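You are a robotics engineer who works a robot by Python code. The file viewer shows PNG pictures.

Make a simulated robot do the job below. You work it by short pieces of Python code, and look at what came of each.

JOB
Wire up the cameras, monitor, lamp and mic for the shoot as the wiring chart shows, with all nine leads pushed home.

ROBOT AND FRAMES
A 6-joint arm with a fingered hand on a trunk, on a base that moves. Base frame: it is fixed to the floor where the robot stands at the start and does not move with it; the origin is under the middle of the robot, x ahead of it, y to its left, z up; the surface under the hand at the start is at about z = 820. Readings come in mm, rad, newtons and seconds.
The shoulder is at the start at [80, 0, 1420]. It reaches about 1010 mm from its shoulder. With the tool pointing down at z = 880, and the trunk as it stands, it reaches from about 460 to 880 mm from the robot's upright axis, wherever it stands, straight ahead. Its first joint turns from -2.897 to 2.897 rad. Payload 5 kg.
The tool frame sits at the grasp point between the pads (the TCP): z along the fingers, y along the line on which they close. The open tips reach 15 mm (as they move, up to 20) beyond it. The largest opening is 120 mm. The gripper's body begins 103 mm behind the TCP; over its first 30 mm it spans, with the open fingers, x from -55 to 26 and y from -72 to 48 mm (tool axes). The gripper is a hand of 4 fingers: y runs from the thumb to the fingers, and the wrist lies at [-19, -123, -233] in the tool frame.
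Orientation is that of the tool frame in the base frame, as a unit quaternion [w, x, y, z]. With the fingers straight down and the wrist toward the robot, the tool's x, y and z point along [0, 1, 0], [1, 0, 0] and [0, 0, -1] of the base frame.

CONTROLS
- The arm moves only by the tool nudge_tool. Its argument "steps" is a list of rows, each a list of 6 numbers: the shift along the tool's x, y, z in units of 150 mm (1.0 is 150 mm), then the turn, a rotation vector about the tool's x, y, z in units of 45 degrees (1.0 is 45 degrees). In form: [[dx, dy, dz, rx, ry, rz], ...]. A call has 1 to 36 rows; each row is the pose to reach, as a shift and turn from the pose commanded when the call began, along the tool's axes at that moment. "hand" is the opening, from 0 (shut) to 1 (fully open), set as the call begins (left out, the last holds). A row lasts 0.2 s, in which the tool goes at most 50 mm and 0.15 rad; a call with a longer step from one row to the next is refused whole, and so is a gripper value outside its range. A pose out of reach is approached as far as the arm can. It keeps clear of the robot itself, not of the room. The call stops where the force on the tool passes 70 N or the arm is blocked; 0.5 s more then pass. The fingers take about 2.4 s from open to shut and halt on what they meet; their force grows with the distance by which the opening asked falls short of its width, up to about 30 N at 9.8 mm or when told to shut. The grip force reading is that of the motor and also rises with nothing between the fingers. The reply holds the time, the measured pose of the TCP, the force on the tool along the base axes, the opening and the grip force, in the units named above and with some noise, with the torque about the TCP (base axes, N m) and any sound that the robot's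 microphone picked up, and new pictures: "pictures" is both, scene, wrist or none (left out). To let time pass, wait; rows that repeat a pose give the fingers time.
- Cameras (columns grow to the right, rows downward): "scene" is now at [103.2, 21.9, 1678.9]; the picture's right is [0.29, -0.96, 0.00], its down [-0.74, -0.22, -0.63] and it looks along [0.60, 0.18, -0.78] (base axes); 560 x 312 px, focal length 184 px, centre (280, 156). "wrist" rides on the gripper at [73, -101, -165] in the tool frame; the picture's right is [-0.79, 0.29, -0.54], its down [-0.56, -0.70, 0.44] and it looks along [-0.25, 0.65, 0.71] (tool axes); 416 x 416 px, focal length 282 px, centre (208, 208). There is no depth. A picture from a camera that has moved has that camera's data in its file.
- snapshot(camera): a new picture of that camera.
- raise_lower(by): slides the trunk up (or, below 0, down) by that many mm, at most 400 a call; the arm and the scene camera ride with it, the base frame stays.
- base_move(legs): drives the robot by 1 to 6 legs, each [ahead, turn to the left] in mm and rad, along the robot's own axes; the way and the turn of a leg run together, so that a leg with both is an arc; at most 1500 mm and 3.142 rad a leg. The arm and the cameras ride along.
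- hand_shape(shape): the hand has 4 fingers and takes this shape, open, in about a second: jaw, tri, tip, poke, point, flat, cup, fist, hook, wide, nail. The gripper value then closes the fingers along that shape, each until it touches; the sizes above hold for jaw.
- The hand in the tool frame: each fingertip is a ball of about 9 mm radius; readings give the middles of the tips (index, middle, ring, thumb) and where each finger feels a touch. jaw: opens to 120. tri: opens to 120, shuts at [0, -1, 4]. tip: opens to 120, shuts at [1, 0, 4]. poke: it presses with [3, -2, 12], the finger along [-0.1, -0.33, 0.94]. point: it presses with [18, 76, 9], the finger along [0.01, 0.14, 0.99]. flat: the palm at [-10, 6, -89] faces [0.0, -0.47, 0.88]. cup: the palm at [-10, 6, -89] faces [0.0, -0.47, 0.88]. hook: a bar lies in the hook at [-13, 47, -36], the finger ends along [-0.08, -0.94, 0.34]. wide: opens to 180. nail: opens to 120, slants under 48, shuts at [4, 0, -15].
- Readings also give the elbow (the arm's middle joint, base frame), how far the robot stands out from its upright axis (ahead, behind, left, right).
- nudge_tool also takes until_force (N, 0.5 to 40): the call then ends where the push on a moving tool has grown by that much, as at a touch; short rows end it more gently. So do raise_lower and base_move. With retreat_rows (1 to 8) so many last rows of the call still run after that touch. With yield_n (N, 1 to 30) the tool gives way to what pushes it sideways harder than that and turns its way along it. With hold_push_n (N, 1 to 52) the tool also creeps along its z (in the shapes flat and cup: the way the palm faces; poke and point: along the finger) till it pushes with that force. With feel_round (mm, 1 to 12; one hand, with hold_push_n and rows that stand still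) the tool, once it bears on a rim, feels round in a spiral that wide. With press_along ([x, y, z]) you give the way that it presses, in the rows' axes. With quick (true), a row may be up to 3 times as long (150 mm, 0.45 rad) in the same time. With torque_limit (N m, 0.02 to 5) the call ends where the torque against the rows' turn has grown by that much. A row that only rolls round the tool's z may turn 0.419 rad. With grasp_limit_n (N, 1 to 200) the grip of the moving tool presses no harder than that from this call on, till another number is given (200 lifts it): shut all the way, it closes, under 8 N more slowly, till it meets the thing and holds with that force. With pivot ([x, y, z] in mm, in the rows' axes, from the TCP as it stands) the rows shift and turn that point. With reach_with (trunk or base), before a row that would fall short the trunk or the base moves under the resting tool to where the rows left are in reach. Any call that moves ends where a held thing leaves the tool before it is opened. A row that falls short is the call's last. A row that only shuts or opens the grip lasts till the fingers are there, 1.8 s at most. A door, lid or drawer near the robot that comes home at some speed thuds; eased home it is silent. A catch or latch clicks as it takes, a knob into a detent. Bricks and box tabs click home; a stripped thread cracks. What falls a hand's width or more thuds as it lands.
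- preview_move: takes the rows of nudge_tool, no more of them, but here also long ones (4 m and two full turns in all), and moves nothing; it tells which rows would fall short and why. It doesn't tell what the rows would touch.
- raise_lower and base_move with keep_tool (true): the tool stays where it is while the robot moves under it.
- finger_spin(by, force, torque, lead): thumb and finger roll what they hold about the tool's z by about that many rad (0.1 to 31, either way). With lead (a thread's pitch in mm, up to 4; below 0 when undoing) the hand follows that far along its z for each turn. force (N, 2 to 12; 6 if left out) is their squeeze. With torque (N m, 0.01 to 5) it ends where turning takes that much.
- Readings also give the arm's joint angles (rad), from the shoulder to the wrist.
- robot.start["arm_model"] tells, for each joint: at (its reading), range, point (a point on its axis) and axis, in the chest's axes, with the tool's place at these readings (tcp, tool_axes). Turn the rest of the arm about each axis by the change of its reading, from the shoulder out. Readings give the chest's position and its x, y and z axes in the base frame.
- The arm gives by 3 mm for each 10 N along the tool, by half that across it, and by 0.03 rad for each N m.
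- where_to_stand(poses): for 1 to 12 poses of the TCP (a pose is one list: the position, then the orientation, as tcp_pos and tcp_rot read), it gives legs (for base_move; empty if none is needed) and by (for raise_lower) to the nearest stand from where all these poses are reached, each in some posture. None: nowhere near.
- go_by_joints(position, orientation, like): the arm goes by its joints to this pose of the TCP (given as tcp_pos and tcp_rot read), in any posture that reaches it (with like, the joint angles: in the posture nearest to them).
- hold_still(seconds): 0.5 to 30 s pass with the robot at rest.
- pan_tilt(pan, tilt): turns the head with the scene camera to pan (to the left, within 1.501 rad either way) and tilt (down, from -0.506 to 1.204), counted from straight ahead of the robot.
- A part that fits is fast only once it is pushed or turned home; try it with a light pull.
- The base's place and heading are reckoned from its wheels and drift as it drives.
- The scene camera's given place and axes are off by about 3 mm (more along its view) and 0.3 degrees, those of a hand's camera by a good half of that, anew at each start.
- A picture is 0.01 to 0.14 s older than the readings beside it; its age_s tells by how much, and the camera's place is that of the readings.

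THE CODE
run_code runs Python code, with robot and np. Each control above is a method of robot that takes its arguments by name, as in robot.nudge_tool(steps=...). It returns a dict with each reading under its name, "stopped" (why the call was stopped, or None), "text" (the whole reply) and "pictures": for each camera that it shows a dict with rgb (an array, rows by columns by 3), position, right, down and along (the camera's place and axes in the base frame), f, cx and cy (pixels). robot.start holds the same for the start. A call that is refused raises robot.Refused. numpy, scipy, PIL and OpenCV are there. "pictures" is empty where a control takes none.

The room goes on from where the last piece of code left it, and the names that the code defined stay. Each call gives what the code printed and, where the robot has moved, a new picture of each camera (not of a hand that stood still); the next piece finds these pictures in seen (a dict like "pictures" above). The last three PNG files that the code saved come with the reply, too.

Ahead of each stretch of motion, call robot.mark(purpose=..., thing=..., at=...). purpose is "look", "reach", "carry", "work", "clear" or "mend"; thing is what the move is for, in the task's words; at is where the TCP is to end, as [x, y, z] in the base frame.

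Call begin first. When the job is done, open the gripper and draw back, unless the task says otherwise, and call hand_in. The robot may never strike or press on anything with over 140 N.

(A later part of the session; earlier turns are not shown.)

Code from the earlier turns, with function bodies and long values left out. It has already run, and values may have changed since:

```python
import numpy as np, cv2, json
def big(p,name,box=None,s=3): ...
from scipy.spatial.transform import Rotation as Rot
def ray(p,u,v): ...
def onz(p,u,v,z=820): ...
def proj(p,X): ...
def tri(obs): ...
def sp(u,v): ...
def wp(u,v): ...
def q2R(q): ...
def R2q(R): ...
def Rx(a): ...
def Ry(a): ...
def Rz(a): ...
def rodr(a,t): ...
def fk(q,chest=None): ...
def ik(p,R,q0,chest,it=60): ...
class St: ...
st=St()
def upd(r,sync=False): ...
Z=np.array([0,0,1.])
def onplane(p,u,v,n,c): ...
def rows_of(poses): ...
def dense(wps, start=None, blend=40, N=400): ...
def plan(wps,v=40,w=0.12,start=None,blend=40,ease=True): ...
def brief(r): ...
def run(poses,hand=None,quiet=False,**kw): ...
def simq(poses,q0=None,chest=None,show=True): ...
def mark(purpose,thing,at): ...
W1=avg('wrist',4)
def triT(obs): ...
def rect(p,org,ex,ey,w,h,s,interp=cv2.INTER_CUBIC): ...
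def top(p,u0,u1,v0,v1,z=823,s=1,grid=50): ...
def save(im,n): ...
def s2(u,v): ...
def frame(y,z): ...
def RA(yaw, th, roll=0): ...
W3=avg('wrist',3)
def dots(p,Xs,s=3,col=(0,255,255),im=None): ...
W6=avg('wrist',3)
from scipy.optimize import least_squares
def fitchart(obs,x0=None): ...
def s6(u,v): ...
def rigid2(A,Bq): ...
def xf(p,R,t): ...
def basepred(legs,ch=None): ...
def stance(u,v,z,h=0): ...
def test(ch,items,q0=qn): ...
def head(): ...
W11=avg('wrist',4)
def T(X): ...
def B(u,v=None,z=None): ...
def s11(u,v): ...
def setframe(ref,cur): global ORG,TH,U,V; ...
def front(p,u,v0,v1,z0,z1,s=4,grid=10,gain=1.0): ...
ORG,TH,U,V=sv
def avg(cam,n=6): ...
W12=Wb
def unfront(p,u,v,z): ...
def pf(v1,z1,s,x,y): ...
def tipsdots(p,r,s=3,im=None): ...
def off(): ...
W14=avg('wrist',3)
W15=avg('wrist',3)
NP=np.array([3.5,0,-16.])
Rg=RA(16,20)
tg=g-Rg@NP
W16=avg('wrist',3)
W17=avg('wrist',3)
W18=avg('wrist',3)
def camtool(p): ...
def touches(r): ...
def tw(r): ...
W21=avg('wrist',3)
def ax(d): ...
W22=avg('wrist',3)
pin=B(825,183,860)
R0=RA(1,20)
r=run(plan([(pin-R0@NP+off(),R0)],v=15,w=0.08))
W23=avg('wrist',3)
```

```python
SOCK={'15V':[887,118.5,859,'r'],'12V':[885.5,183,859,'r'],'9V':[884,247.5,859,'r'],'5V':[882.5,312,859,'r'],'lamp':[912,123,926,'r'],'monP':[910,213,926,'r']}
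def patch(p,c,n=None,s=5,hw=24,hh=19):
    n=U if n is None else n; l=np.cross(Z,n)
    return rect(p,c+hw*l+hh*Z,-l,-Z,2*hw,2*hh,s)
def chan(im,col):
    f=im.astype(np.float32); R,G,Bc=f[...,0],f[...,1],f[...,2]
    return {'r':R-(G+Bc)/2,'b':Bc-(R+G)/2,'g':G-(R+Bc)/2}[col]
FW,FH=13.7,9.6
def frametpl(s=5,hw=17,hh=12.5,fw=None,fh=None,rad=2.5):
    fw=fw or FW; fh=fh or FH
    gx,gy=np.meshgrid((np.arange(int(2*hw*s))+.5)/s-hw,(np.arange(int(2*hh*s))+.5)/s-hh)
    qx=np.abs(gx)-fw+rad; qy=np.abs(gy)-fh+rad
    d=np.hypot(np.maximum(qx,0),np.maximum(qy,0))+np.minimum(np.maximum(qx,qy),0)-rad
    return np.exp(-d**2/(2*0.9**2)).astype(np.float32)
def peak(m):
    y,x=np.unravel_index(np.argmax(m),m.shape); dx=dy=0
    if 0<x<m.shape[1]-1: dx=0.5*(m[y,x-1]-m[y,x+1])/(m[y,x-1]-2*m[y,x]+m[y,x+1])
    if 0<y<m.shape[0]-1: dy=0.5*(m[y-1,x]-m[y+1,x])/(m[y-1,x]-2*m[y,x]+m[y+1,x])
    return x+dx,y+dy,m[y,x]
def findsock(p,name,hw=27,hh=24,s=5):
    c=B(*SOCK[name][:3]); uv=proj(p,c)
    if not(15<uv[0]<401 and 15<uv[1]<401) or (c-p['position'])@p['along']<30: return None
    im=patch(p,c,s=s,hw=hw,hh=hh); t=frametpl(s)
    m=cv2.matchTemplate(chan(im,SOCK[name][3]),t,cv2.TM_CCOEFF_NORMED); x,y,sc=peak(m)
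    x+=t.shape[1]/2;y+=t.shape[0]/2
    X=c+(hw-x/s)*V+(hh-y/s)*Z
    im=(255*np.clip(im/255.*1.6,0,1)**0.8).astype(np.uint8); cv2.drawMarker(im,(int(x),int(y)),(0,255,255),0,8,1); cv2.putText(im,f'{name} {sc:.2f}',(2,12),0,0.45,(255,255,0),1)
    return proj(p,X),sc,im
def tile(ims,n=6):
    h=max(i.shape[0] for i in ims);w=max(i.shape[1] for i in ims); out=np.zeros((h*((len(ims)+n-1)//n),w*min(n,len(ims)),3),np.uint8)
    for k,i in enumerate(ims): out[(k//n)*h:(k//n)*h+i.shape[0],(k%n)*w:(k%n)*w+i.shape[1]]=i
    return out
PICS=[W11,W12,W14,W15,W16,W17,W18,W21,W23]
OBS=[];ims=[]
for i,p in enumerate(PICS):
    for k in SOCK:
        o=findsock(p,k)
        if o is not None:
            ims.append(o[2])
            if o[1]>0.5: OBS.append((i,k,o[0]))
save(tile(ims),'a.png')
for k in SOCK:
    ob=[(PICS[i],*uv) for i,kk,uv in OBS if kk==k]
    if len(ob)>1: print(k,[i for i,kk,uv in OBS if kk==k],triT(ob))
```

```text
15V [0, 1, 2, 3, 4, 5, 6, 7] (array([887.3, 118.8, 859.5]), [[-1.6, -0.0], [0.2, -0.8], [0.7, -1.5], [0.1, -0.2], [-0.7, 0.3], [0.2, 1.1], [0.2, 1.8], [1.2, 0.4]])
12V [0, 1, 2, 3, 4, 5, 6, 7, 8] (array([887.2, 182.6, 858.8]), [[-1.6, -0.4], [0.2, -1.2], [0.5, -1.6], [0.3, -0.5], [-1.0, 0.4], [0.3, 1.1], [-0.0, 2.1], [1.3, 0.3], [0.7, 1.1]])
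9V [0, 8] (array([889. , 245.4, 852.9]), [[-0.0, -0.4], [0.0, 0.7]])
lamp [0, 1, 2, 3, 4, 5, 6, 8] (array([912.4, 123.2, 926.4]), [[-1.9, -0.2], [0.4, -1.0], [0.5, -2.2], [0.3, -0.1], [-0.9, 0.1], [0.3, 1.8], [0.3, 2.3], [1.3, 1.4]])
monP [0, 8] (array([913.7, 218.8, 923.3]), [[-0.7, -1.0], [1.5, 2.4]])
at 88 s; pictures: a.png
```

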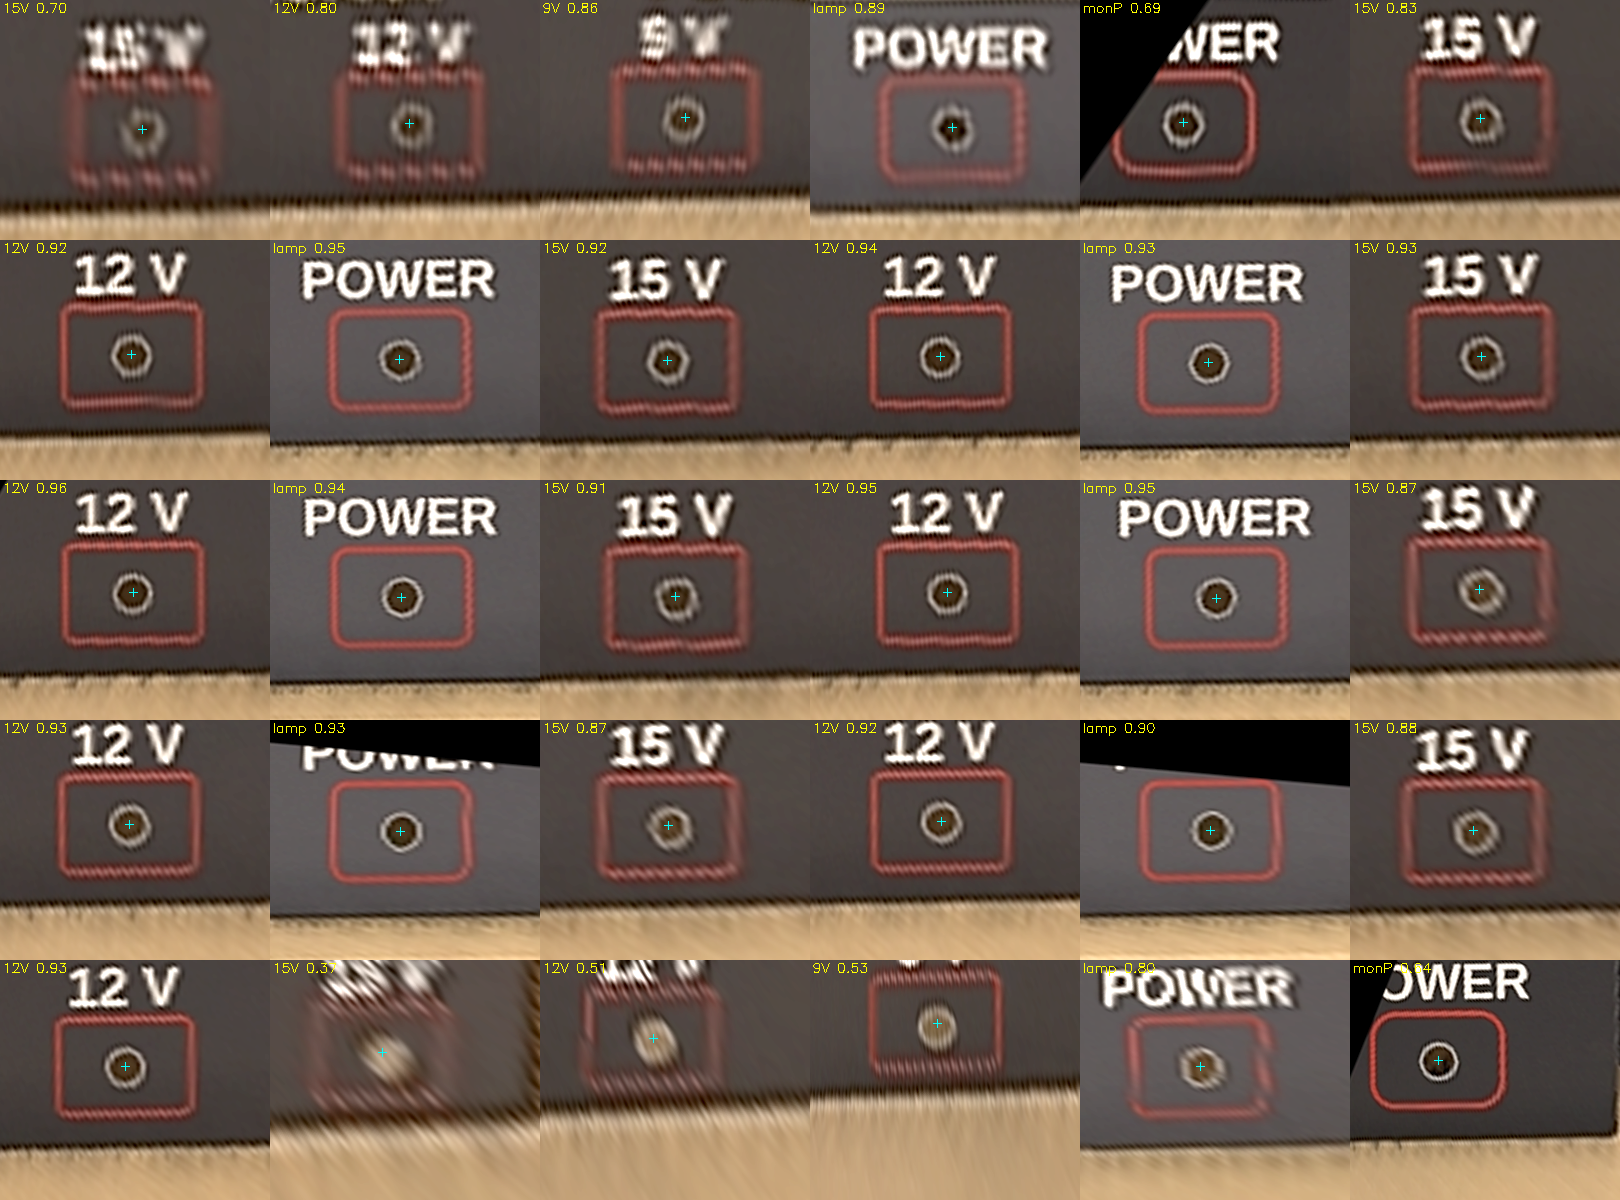

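```python
def camM(p): return np.array([p['right'],p['down'],p['along']]).T
CT=np.array([72.5,-100.8,-165.]); CR=Rot.from_matrix(np.array([[-0.79,-0.559,-0.252],[0.287,-0.7,0.654],[-0.542,0.444,0.713]])).as_matrix()
WR=CR.T@(np.array([-19,-123,-233.])-CT)   # wrist in camera axes
def adj(p,x):
    M=camM(p); dR=Rot.from_rotvec(x[3:]*1e-3).as_matrix(); w=p['position']+M@WR
    q=dict(p); q['position']=w+dR@(p['position']-w)+x[:3]; q['right'],q['down'],q['along']=(dR@M).T; return q
def gray(p):
    if 'g' not in p: p['g']=(p['rgb'].astype(np.float32)@np.array([.5,.3,.2],np.float32))
    return p['g']
def match(pa,pb,X,n,half=9,srch=7,up=3):
    # patch round X on plane n from picture pa, found in pb; returns pixel in pb
    ub=proj(pb,X)
    if not(half+srch<ub[0]<416-half-srch and half+srch<ub[1]<416-half-srch): return None
    k=(np.arange(2*half*up)+.5)/up-half; gx,gy=np.meshgrid(ub[0]+k,ub[1]+k)
    d=pb['along']+(gx[...,None]-208)/pb['f']*pb['right']+(gy[...,None]-208)/pb['f']*pb['down']
    Y=pb['position']+d*(((X-pb['position'])@n)/(d@n))[...,None]
    ua=(proj(pa,Y)-.5).astype(np.float32)
    if ua.min()<0 or ua.max()>415: return None
    t=cv2.GaussianBlur(cv2.remap(gray(pa),ua[...,0],ua[...,1],cv2.INTER_CUBIC),(0,0),0.8*up)
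    k=(np.arange(2*(half+srch)*up)+.5)/up-half-srch; gx,gy=np.meshgrid(ub[0]+k-.5,ub[1]+k-.5)
    im=cv2.GaussianBlur(cv2.remap(gray(pb),gx.astype(np.float32),gy.astype(np.float32),cv2.INTER_CUBIC),(0,0),0.8*up)
    x,y,sc=peak(cv2.matchTemplate(im,t,cv2.TM_CCOEFF_NORMED))
    return ub+np.array([x,y])/up-srch,sc
LOW={'15V','12V','9V','5V','OUT','INA','INB','pOUT','pIN'}
def BA(PICS,OBS,pts,sp=0.6,sr=3.5,extr=False):
    # pts: name->(level,v,z); planes u=uL/uU + slope*(v-180)
    names=sorted({k for i,k,uv in OBS}); ix={k:j for j,k in enumerate(names)}
    def X(x,k):
        v,z=x[5+2*ix[k]:7+2*ix[k]]; return B(x[0 if pts[k][0]==0 else 1]+x[2]*1e-3*(v-180),v,z)
    o=5+2*len(names)
    def res(x):
        ps=[adj(p,x[o+6*i:o+6*i+6]) for i,p in enumerate(PICS)]; XX={k:X(x,k) for k in names}
        r=[(proj(ps[i],XX[k])-uv)/0.3 for i,k,uv in OBS]
        r.append(np.array([(XX[k][2]-x[3 if pts[k][0]==0 else 4])/0.1 for k in names if k in SOCK]))
        r.append((x[o:].reshape(-1,6)/[sp,sp,sp,sr,sr,sr]).ravel())
        return np.concatenate(r)
    x0=np.r_[887,912,-20,858,926,np.array([pts[k][1:] for k in names]).ravel(),np.zeros(6*len(PICS))]
    s=least_squares(res,x0,loss='soft_l1',f_scale=2); x=s.x
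    cov=np.linalg.pinv(s.jac.T@s.jac)
    print('uL,uU,slope,zL,zU',x[:5].round(2).tolist(),'sd',np.sqrt(np.diag(cov))[:5].round(2).tolist(),'rms px',(0.3*np.sqrt(np.mean(s.fun[:2*len(OBS)]**2))).round(2),len(OBS))
    return {k:X(x,k) for k in names},[adj(p,x[o+6*i:o+6*i+6]) for i,p in enumerate(PICS)],x[o:].reshape(-1,6),x[:5]
pts={k:(0 if k in LOW else 1,v[1],v[2]) for k,v in SOCK.items()}
XX,PA,dx,pl=BA(PICS,OBS,pts)
for k in XX: print(k,T(XX[k]))
# extra points on lettering, seeded in the first picture and in W14
for it in range(2):
    O2=[o for o in OBS]; nrm=U-pl[2]*1e-3*V
    for seed,lst in ((0,[(0,243,884),(0,215,886),(0,250,873),(0,240,873),(1,216,940),(1,205,940),(1,160,955),(1,90,955),(1,160,1020),(1,95,1020),(1,125,1025)]),(2,[(0,205,886),(0,190,886),(0,188,874),(0,176,874),(0,124,874),(0,112,874),(1,137,941),(1,123,941),(1,108,941),(1,91,953),(1,166,912),(1,84,912),(0,85,845)])):
        for lv,v,z in lst:
            k=f'x{seed}_{v}_{z}'; X=B(pl[lv]+pl[2]*1e-3*(v-180),v,z); pts[k]=(lv,v,z); ob=[]
            for i in range(len(PICS)):
                if i==seed: continue
                m=match(PA[seed],PA[i],X,nrm,half=7,srch=4)
                if m is not None and m[1]>0.88: ob.append((i,k,m[0]))
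            if ob: O2+=ob+[(seed,k,proj(PA[seed],X))]
    XX,PA,dx,pl=BA(PICS,O2,pts)
for k in SOCK:
    if k in XX: print(k,T(XX[k]))
print(dx)
```

```text
uL,uU,slope,zL,zU [887.22, 912.29, -10.64, 859.17, 926.24] sd [0.87, 0.92, 2.43, 1.08, 0.71] rms px 0.08 29
12V [887.2 182.8 859.2]
15V [887.9 118.6 859.2]
9V [886.5 246.7 859.2]
lamp [912.9 123.  926.2]
monP [911.9 220.3 926.2]
uL,uU,slope,zL,zU [886.93, 912.45, -10.61, 859.32, 925.93] sd [0.67, 0.72, 2.03, 0.88, 0.62] rms px 0.3 144
uL,uU,slope,zL,zU [886.9, 912.37, -10.4, 859.37, 926.0] sd [0.67, 0.72, 2.02, 0.88, 0.62] rms px 0.3 144
15V [887.5 118.9 859.4]
12V [886.9 183.  859.4]
9V [886.2 246.9 859.4]
lamp [913. 123. 926.]
monP [912.  220.3 926. ]
[[ 0.2  0.2  0.4  1.1 -3.3  2.3]
 [ 0.1 -0.2  0.1  0.6 -1.6 -1.3]
 [-0.2  0.1  0.6 -1.4 -1.6 -1.6]
 [ 0.5 -0.2 -0.3  0.8 -0.4 -0.5]
 [ 0.1  0.4 -0.1  1.2 -0.9  0.7]
 [ 0.  -0.4 -0.6  0.9  1.4  0.9]
 [-0.3  0.5 -0.2  1.9  1.9  0. ]
 [-0.  -0.2 -0.1 -0.8  1.5 -1.5]
 [-0.4 -0.1  0.3  1.8  3.4  0.6]]
at 88 s; pictures: none, as the robot has not moved
```

```python
A=dict(zip(['W11','W12','W14','W15','W16','W17','W18','W21','W23'],PA))
print('r5 tip',triT([(A['W16'],*wp(455,969)),(A['W18'],*wp(526,760)),(A['W14'],*wp(443,972)),(A['W12'],*wp(417,1008)),(A['W11'],*wp(449,1044))]))
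print('board corner',triT([(A['W16'],*wp(512,567)),(A['W18'],*wp(569,385)),(A['W14'],*wp(502,553)),(A['W12'],*wp(460,610)),(A['W23'],60+645/5,120+166/5)]))
print('board foot',triT([(A['W16'],*wp(515,598)),(A['W18'],*wp(567,424)),(A['W14'],*wp(507,591)),(A['W12'],*wp(465,641))]))
def outline(p,F,f,kind='r',s=8,im=None,org=(0,0),col=(0,255,255)):
    # F: centre of the body's front face, f: axis
    r,L,rb,Lb={'r':(6,28.5,2.75,8.7),'g':(6,28.5,1.75,9)}[kind]
    e1=np.cross(f,F-p['position']); e1/=np.linalg.norm(e1); e2=np.cross(e1,f)
    def pl(Xs): cv2.polylines(im,[np.round((proj(p,np.array(Xs))-org)*s*16).astype(np.int32)],False,col,1,cv2.LINE_AA,4)
    a=np.linspace(0,2*np.pi,30)[:,None]
    pl(F+r*(np.cos(a)*e1+np.sin(a)*e2)); pl(F-L*f+r*(np.cos(a)*e1+np.sin(a)*e2))
    for sg in (1,-1): pl([F+sg*r*e1,F-L*f+sg*r*e1])
    pl([F+rb*e1,F+Lb*f+rb*e1,F+Lb*f-rb*e1,F-rb*e1]); return im
def crop(p,box,s,gain=1.3):
    im=cv2.resize(np.ascontiguousarray(p['rgb'][box[1]:box[3],box[0]:box[2]]),None,fx=s,fy=s,interpolation=cv2.INTER_CUBIC)
    return (255*np.clip(im/255.*gain,0,1)**0.85).astype(np.uint8)
bx=(160,225,245,280)
save(np.vstack([crop(w,bx,10) for w in (W22,W23)]),'a.png')
```

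```text
r5 tip (array([810.5, 181.4, 827.8]), [[0.6, 0.5], [-0.1, -0.1], [0.7, 0.1], [-0.4, -0.2], [-0.5, -0.1]])
board corner (array([879.2,  70.4, 838.2]), [[-0.7, -2.4], [0.6, 0.8], [0.2, -0.2], [-0.0, 0.9], [-0.2, 1.0]])
board foot (array([875.4,  74.5, 827.3]), [[-0.1, -1.0], [-0.2, 0.5], [0.3, -0.9], [-0.1, 1.3]])
at 88 s; pictures: a.png
```

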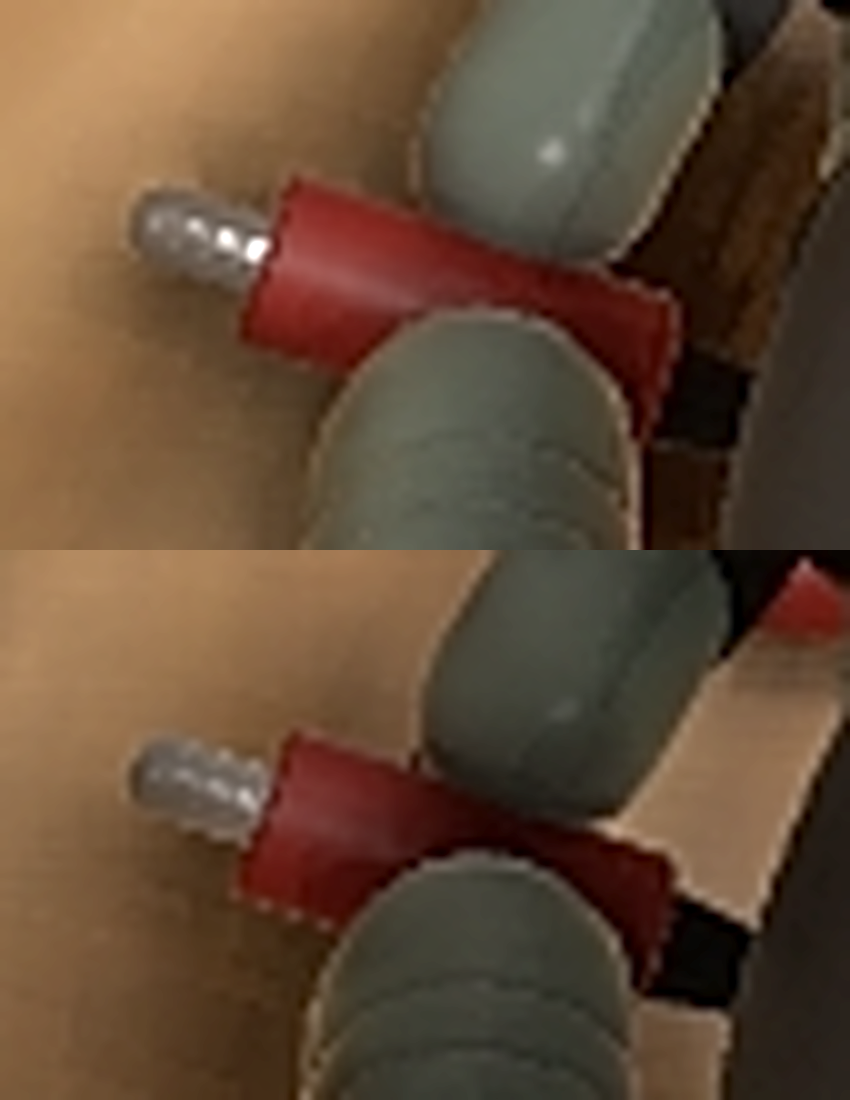

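```python
def loc(p,guess=None,verbose=True):
    pass
def cp_(x,y,bx=bx,s=10): return (bx[0]+x/s,bx[1]+y/s)
tip22=onz(W22,*cp_(130,213),827.8); fr22=onz(W22,*cp_(270,258),827.8); c1=onz(W22,*cp_(296,178),830.8); c2=onz(W22,*cp_(680,292),830.8)
print(T(tip22),T(fr22),np.linalg.norm(tip22-fr22),np.degrees(np.arctan2((c1-c2)@V,(c1-c2)@U)),np.degrees(np.arctan2((tip22-fr22)@V,(tip22-fr22)@U)),np.linalg.norm(c1-c2))
def atdepth(p,uv,dep):
    o,d=ray(p,*uv); return o+d*dep/(d@p['along'])
def depth(p,X): return (X-p['position'])@p['along']
w=A['W23']
tip=atdepth(w,cp_(130,215),depth(W22,tip22)); e1=atdepth(w,cp_(296,183),depth(W22,c1)); e2=atdepth(w,cp_(672,310),depth(W22,c2))
fa=(e1-e2)/np.linalg.norm(e1-e2); print(T(tip),'yaw',np.degrees(np.arctan2(fa@V,fa@U)),'pitch',np.degrees(np.arcsin(fa[2])))
print('tip in tool',st.R.T@(tip-st.p))
```

```text
[814.  185.6 827.8] [804.7 182.  827.8] 9.951821662691675 22.350087771817524 20.748696986229607 27.540648526903485
[851.  185.8 857.5] yaw 5.783166300314475 pitch 0.6874473827614132
tip in tool [27.4 -1.9 -4.2]
at 88 s; pictures: none, as the robot has not moved
```

```python
NRM=Rz(0.6)@U
def align(tip,fa,target,n=None,pitch=True):
    n=NRM if n is None else n
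    if not pitch: fa=fa*[1,1,0]; fa=fa/np.linalg.norm(fa)
    axv=np.cross(fa,n); dR=Rot.from_rotvec(axv/max(np.linalg.norm(axv),1e-9)*np.arcsin(np.linalg.norm(axv))).as_matrix()
    return target-dR@(tip-st.p)+off(), dR@st.cR
S=XX['12V']
pt,Rt_=align(tip,fa,S-4*NRM,pitch=False)
TIPC=camM(w).T@(tip-w['position']); AXC=camM(w).T@fa
r=run(plan([(pt,Rt_)],v=10,w=0.05)); print(r['fingertips'])
W24=avg('wrist',3)
REF=[(A['W11'],[k for k in XX if k.startswith('x0')]+['9V','monP']),(A['W14'],[k for k in XX if k.startswith('x2')]+['12V','15V','lamp'])]
def pnp(p,refs,it=2,thr=0.75,sp=0.8,sr=4,half=8,show=None):
    q=p
    for k in range(it):
        ob=[]
        for pa,ks in refs:
            for n in ks:
                m=match(pa,q,XX[n],NRM,half=half,srch=7 if k==0 else 3)
                if m is not None and m[1]>thr: ob.append((n,m[0],m[1]))
        if not ob: print('no matches'); return p
        Xs=np.array([XX[o[0]] for o in ob]); uv=np.array([o[1] for o in ob])
        s=least_squares(lambda x:np.r_[((proj(adj(p,x),Xs)-uv)/0.4).ravel(),x/[sp,sp,sp,sr,sr,sr]],np.zeros(6),loss='cauchy',f_scale=2)
        q=adj(p,s.x)
    e=proj(q,Xs)-uv; print('pnp n',len(ob),'med err',np.median(np.linalg.norm(e,axis=1)).round(2),'x',s.x)
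    return q
w=pnp(W24,REF)
tipw=w['position']+camM(w)@TIPC; print('tip-socket',T(tipw)-T(S),'raw',T(W24['position']+camM(W24)@TIPC)-T(S))
bx2=(130,205,245,285)
im=crop(w,bx2,10,1.6)
def mk(im,p,X,box,s,col=(0,255,255)):
    uv=(proj(p,X)-box[:2])*s; cv2.drawMarker(im,(int(uv[0]),int(uv[1])),col,0,12,1); return im
mk(im,w,S,bx2,10);mk(im,w,tipw,bx2,10,(255,255,0));mk(im,w,S-4*NRM,bx2,10,(0,255,0)); save(im,'a.png')
```

```text
clock: 88.9 | tcp_pos: [863.3, 101.8, 846.6] | contact_force: [0.1, 0.5, -0.5] | ft_torque: [0.01, 0.0, 0.05] | width: 4.5 | finger_force: 8.0 | touch: [[3.8, 3.1, -13.1], -, -, [3.3, -8.4, -13.1]] | joint angles: [-0.372, 0.429, 0.0, 1.288, -0.724, -1.662, 1.991] | joints allow a turn about the tool's z of: [1.047, -4.712]
[[4.7, 9.7, -14.2], [-10.3, -3.3, -68.5], [-32.8, -5.2, -78.0], [2.9, -15.1, -16.8]]
pnp n 7 med err 0.45 x [-0.4  0.1 -0.4  4.8  0.4  2. ]
tip-socket [-3.5  0.3 -0.1] raw [-3.2 -0.9  1. ]
at 89 s; pictures: scene, wrist, a.png
```

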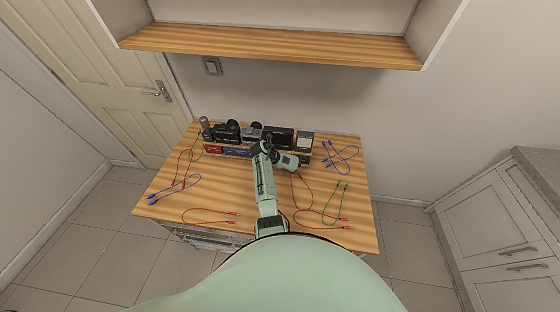

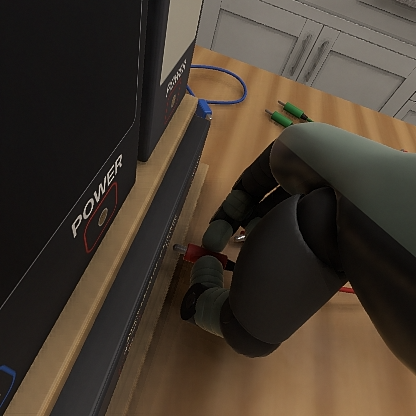

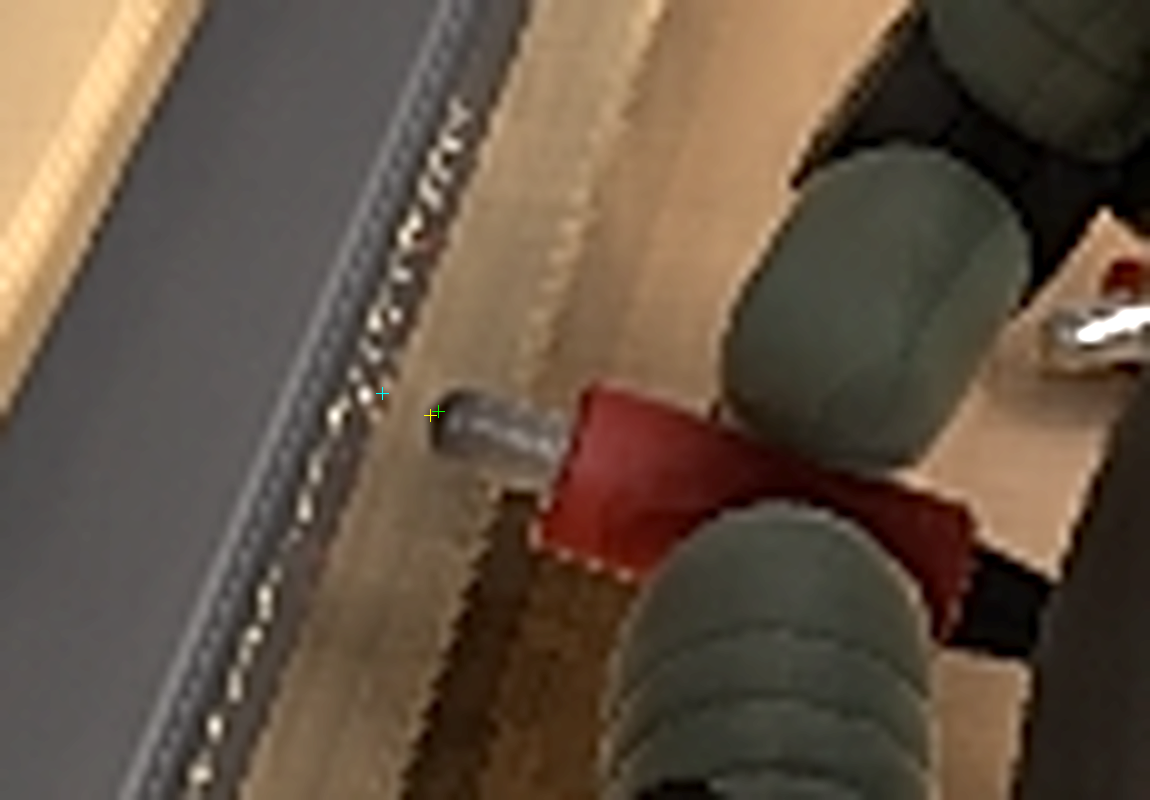

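```python
mark('work','red power lead into POWER BANK 12 V',st.p+14*NRM)
p_start=st.p.copy()
r=run(plan([(st.cp+17*NRM,st.cR)],v=1.5,ease=False),until_force=6)
print('went',T(st.p)-T(p_start),r['fingertips'])
W25=avg('wrist',3); im=crop(W25,bx2,10,1.6); mk(im,W25,S,bx2,10); save(im,'a.png')
```

```text
STOPPED stopped in row 9: the force on the tool changed by as much as was asked; the commanded pose now lies on the row's line, as far along as the tool got
clock: 91.3 | tcp_pos: [869.7, 101.3, 845.0] | contact_force: [-1.5, 0.1, -0.1] | ft_torque: [-0.01, -0.02, 0.0] | width: 4.3 | finger_force: 17.9 | touch: [[7.2, 3.3, -9.9], -, -, [6.5, -7.7, -9.3]] | joint angles: [-0.368, 0.449, 0.0, 1.251, -0.724, -1.646, 1.998] | joints allow a turn about the tool's z of: [1.047, -4.712] | stopped in row 9: the force on the tool changed by as much as was asked; the commanded pose now lies on the row's line, as far along as the tool got
went [ 6.4  0.1 -1.6] [[6.8, 10.5, -14.7], [-10.3, -3.3, -68.5], [-32.8, -5.2, -78.0], [4.1, -14.3, -16.6]]
at 91 s; pictures: scene, wrist, a.png
```

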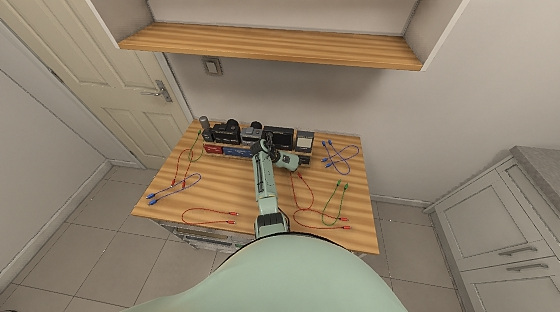

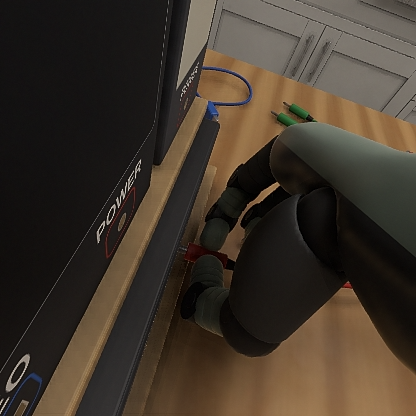

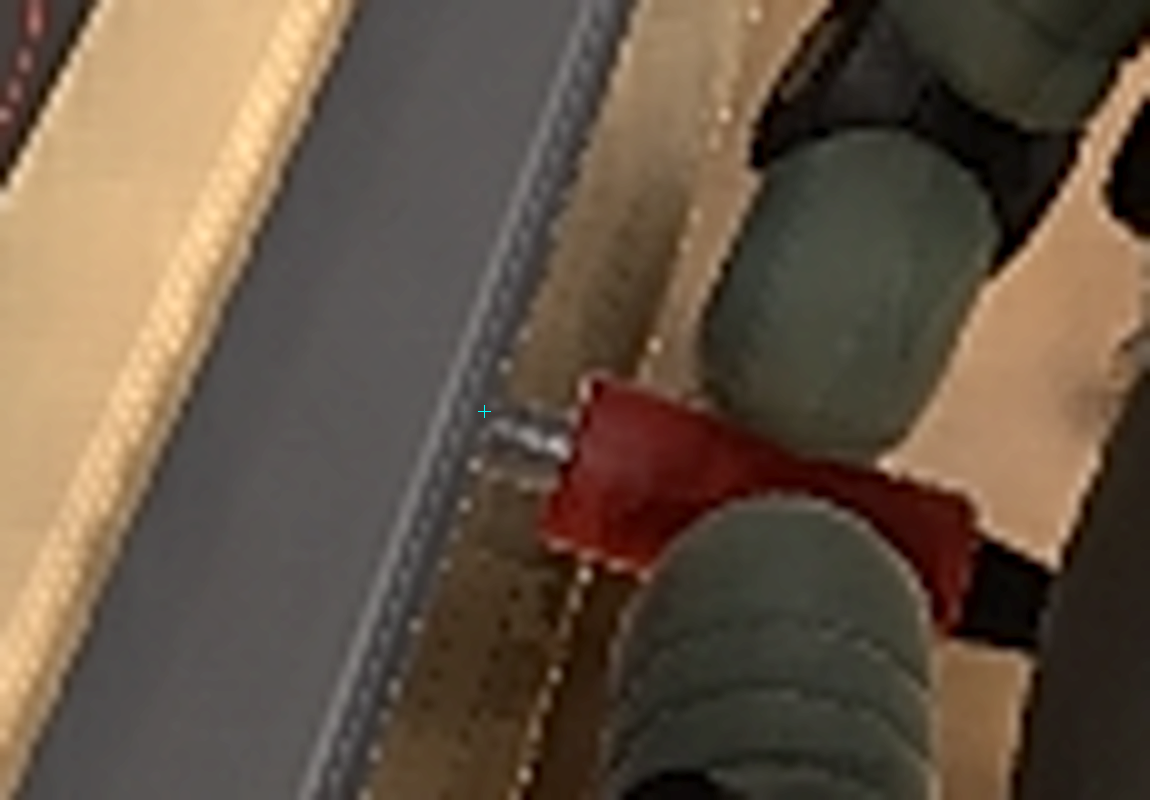

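```python
r=run([(st.cp,st.cR)]*8,hold_push_n=12,press_along=ax(NRM))
print('went',T(st.p)-T(p_start),r['fingertips']); print([k for k in r.keys()])
W26=avg('wrist',3); im=crop(W26,bx2,10,1.6); mk(im,W26,S,bx2,10); save(im,'a.png')
```

```text
clock: 93.2 | tcp_pos: [874.7, 99.7, 846.5] | contact_force: [-10.1, 2.5, 0.9] | mean force: [-7.69, 2.03, -0.15] | ft_torque: [0.01, -0.09, 0.04] | width: 3.8 | finger_force: 18.2 | touch: [[2.5, 3.5, -9.7], -, -, [4.8, -8.2, -10.0]] | joint angles: [-0.367, 0.466, 0.0, 1.227, -0.723, -1.639, 2.0] | joints allow a turn about the tool's z of: [1.047, -4.712]
went [11.5 -1.  -0.1] [[4.9, 9.6, -13.7], [-10.3, -3.3, -68.5], [-32.0, -3.6, -77.8], [2.8, -13.3, -16.2]]
['stopped', 'text', 'clock', 'tcp_pos', 'tcp_rot', 'contact_force', 'mean force', 'ft_torque', 'width', 'finger_force', 'shape', 'fingertips', 'touch', 'joint angles', 'elbow', "joints allow a turn about the tool's z of", 'trunk travel left (down, up)', 'robot x, y, heading', 'stands out', 'chest position', 'chest axes', 'head pan, tilt', 'pictures']
at 93 s; pictures: scene, wrist, a.png
```

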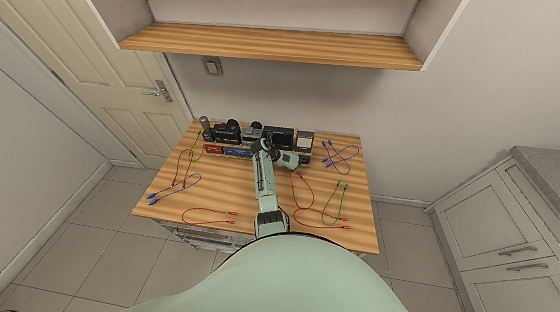

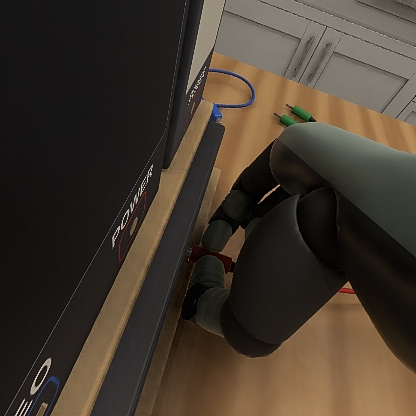

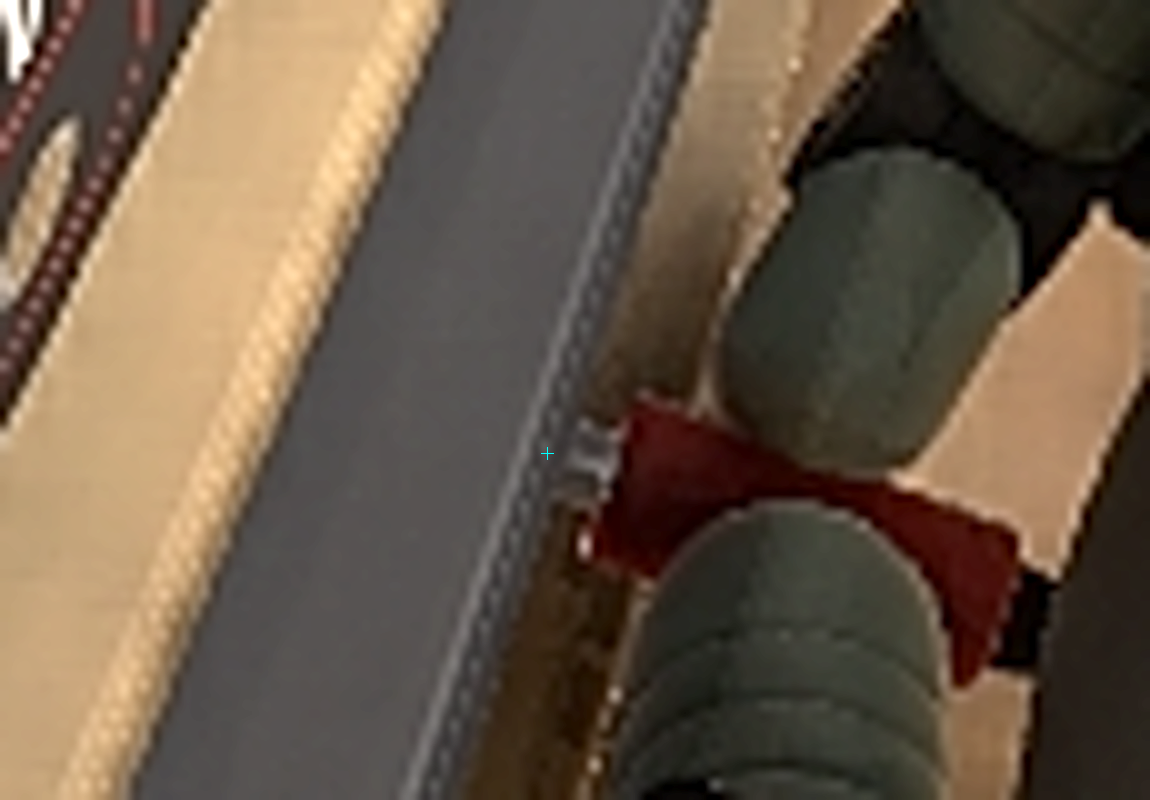

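```python
r=run([(st.cp+0.7*V,st.cR)]*2,hand=0.0,grasp_limit_n=200)
print('went',T(st.p)-T(p_start),r['fingertips'])
r=run([(st.cp,st.cR)]*8,hold_push_n=16,press_along=ax(NRM))
print('went',T(st.p)-T(p_start),r['fingertips'])
W27=avg('wrist',3); im=crop(W27,bx2,8,1.8); mk(im,W27,S,bx2,8); save(im,'a.png')
```

```text
clock: 94.1 | tcp_pos: [876.8, 101.3, 846.6] | contact_force: [-7.9, 2.4, 0.5] | ft_torque: [-0.02, -0.1, 0.06] | width: 1.7 | finger_force: 29.6 | touch: [[3.1, 3.6, -8.0], -, -, [4.1, -7.0, -9.4]] | joint angles: [-0.368, 0.469, 0.0, 1.223, -0.724, -1.639, 2.004] | joints allow a turn about the tool's z of: [1.047, -4.712]
went [13.5  0.8  0. ] [[4.7, 9.7, -14.1], [-10.3, -3.3, -68.5], [-33.1, -4.2, -78.1], [2.9, -13.5, -16.7]]
clock: 95.9 | tcp_pos: [878.8, 100.9, 846.5] | contact_force: [-15.0, 1.7, 0.6] | mean force: [-12.05, 2.35, 1.54] | ft_torque: [-0.04, -0.14, 0.11] | width: 1.8 | finger_force: 29.9 | touch: [[3.0, 4.3, -8.6], -, -, [3.4, -7.5, -8.7]] | joint angles: [-0.365, 0.48, 0.0, 1.203, -0.723, -1.632, 2.005] | joints allow a turn about the tool's z of: [1.047, -4.712] | heard: snap
went [15.5  0.6 -0.1] [[4.7, 9.7, -14.1], [-10.3, -3.3, -68.5], [-33.1, -4.2, -78.1], [2.2, -12.4, -17.5]]
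at 96 s; pictures: scene, wrist, a.png
```

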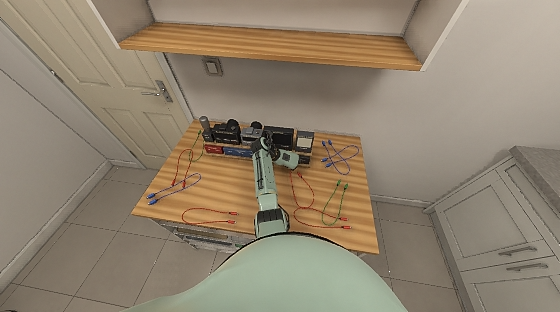

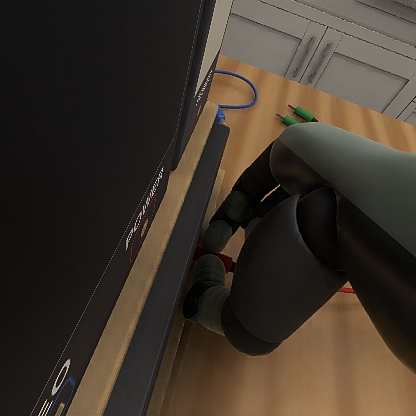

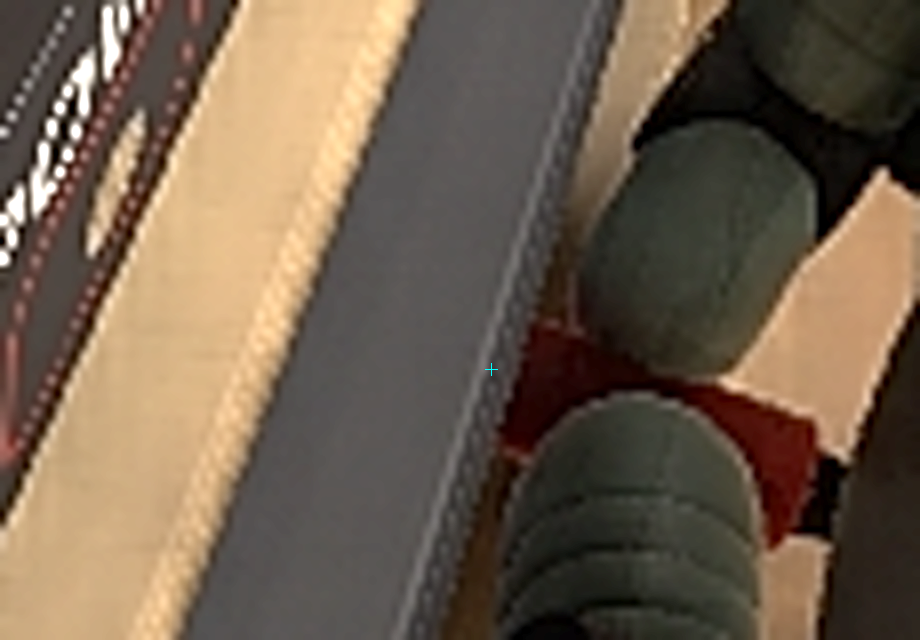

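```python
def tool_for(g,R): return g-R@NP
def ikshow(n,g,R,ch=None,q0=None):
    ch=ch or st.chest; q,e,a=ik(tool_for(g,R),R,st.q if q0 is None else q0,ch,100); pts=fk(q,ch)[2]
    print(f'{n:7s}',np.round(q,2).tolist(),round(e,1),round(a,1),'elbow',T(pts[3]).round(),'wrist',T(pts[5]).round()); return q
def up(dz): return (st.chest[0]+[0,0,dz],st.chest[1])
for dz in (0,50,100):
    print(dz)
    ikshow('r7hov',B(610,-90,890),RA(-80,20),up(dz)); ikshow('r7',B(620,-92,831),RA(-80,20),up(dz)); ikshow('15V',B(872,119,861),RA(0,20),up(dz)); ikshow('monP',B(897,220,928),RA(0,20),up(dz)); ikshow('9V',B(872,247,861),RA(0,20),up(dz));ikshow('r3',B(565,413,831),RA(-90,20),up(dz))
S27=avg('scene',3); save(top(S27,480,1130,-230,330,s=1.5),'a.png')
```

```text
0
r7hov   [0.18, 0.27, 0.0, 1.63, -0.71, -2.01, 2.48] 77.6 16.9 elbow [ 392.  108. 1020.] wrist [ 717.   32. 1095.]
r7      [0.19, 0.27, 0.0, 1.43, -0.62, -2.01, 2.62] 35.2 7.6 elbow [ 393.  106. 1021.] wrist [ 725.   25. 1029.]
15V     [-0.24, 0.4, 0.0, 1.33, -0.7, -1.53, 1.84] 0.0 0.0 elbow [ 441.  177. 1043.] wrist [ 776.  242. 1057.]
monP    [-0.4, 0.56, 0.0, 1.26, -0.73, -1.71, 1.89] 0.0 0.0 elbow [ 483.  226. 1078.] wrist [ 801.  343. 1124.]
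9V      [-0.46, 0.51, 0.0, 1.15, -0.72, -1.63, 2.05] 0.0 0.0 elbow [ 463.  233. 1066.] wrist [ 776.  370. 1057.]
r3      [-0.86, 0.51, 0.0, 1.14, 0.09, -2.01, 3.0] 124.0 64.3 elbow [ 411.  308. 1066.] wrist [ 648.  554. 1055.]
50
r7hov   [0.19, 0.25, 0.0, 1.5, -0.64, -2.01, 2.59] 43.8 9.5 elbow [ 384.  108. 1067.] wrist [ 715.   28. 1089.]
r7      [0.19, 0.28, 0.0, 1.27, -0.58, -2.01, 2.72] 1.1 0.2 elbow [ 395.  105. 1072.] wrist [ 724.   24. 1027.]
15V     [-0.24, 0.4, 0.0, 1.17, -0.71, -1.42, 1.93] 0.0 0.0 elbow [ 442.  178. 1094.] wrist [ 776.  242. 1057.]
monP    [-0.4, 0.55, 0.0, 1.13, -0.72, -1.6, 1.99] 0.0 0.0 elbow [ 480.  225. 1125.] wrist [ 801.  343. 1124.]
9V      [-0.46, 0.53, 0.0, 0.97, -0.72, -1.51, 2.15] 0.0 0.0 elbow [ 468.  236. 1120.] wrist [ 776.  370. 1057.]
r3      [-0.81, 0.5, 0.0, 0.97, 0.16, -2.01, 3.0] 76.4 60.0 elbow [ 417.  299. 1114.] wrist [ 660.  529. 1044.]
100
r7hov   [0.19, 0.25, 0.0, 1.34, -0.59, -2.01, 2.69] 9.8 2.1 elbow [ 384.  108. 1117.] wrist [ 714.   26. 1086.]
r7      [0.19, 0.31, 0.0, 1.08, -0.54, -1.87, 2.81] 0.0 0.0 elbow [ 407.  102. 1127.] wrist [ 724.   24. 1027.]
15V     [-0.24, 0.43, 0.0, 0.97, -0.73, -1.29, 2.04] 0.0 0.0 elbow [ 453.  180. 1150.] wrist [ 776.  242. 1057.]
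monP    [-0.4, 0.56, 0.0, 0.96, -0.72, -1.49, 2.09] 0.0 0.0 elbow [ 484.  227. 1179.] wrist [ 801.  343. 1124.]
9V      [-0.46, 0.58, 0.0, 0.72, -0.74, -1.36, 2.28] 0.0 0.0 elbow [ 485.  243. 1184.] wrist [ 776.  370. 1057.]
r3      [-0.77, 0.54, 0.0, 0.74, 0.21, -1.98, 3.0] 45.6 56.6 elbow [ 434.  301. 1175.] wrist [ 671.  508. 1041.]
at 96 s; pictures: a.png
```

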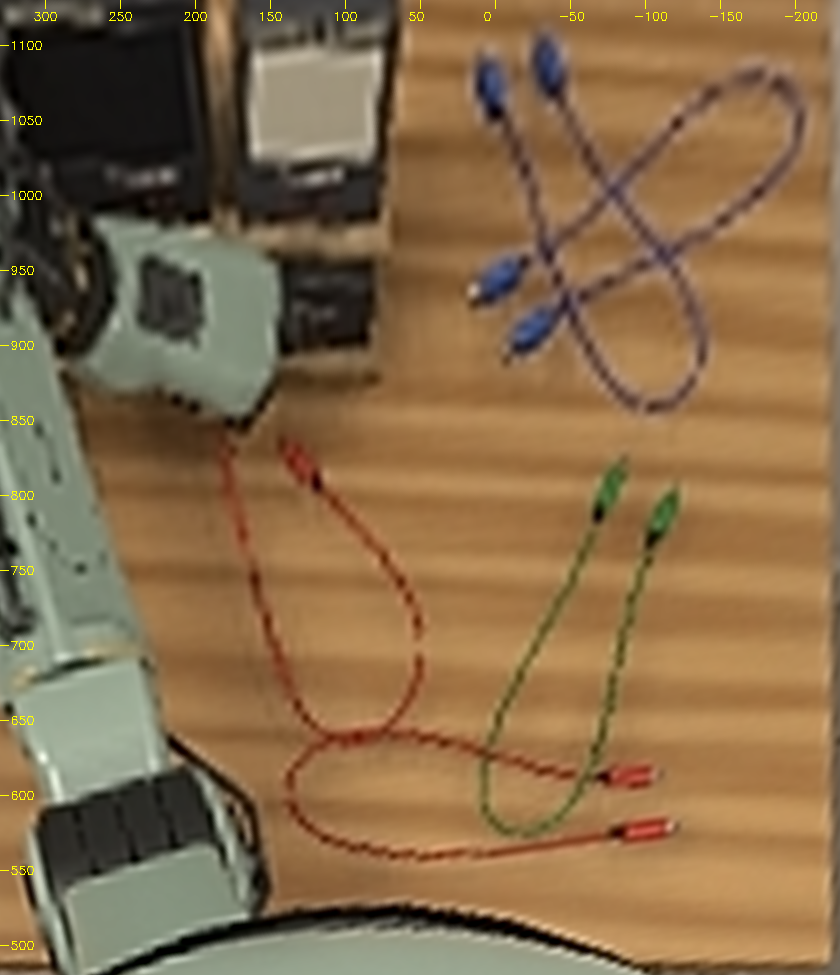

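```python
ims=[crop(W14,(110,50,275,155),5,1.2),crop(W18,(165,5,290,110),5,1.2),crop(W11,(345,305,416,410),5,1.2),crop(W3,(315,325,385,416),5,1.2)]
ims2=[crop(W1,(50,110,190,230),5,1.2),crop(W6,(0,0,85,100),5,1.2)]
save(np.vstack([np.pad(np.hstack(ims[:2]),((0,0),(0,150),(0,0))),np.pad(np.hstack([np.pad(i,((0,600-i.shape[0]),(0,0),(0,0))) for i in ims[2:3]+ims2]),((0,0),(0,120),(0,0)))]),'a.png')
```

```text
at 96 s; pictures: a.png
```

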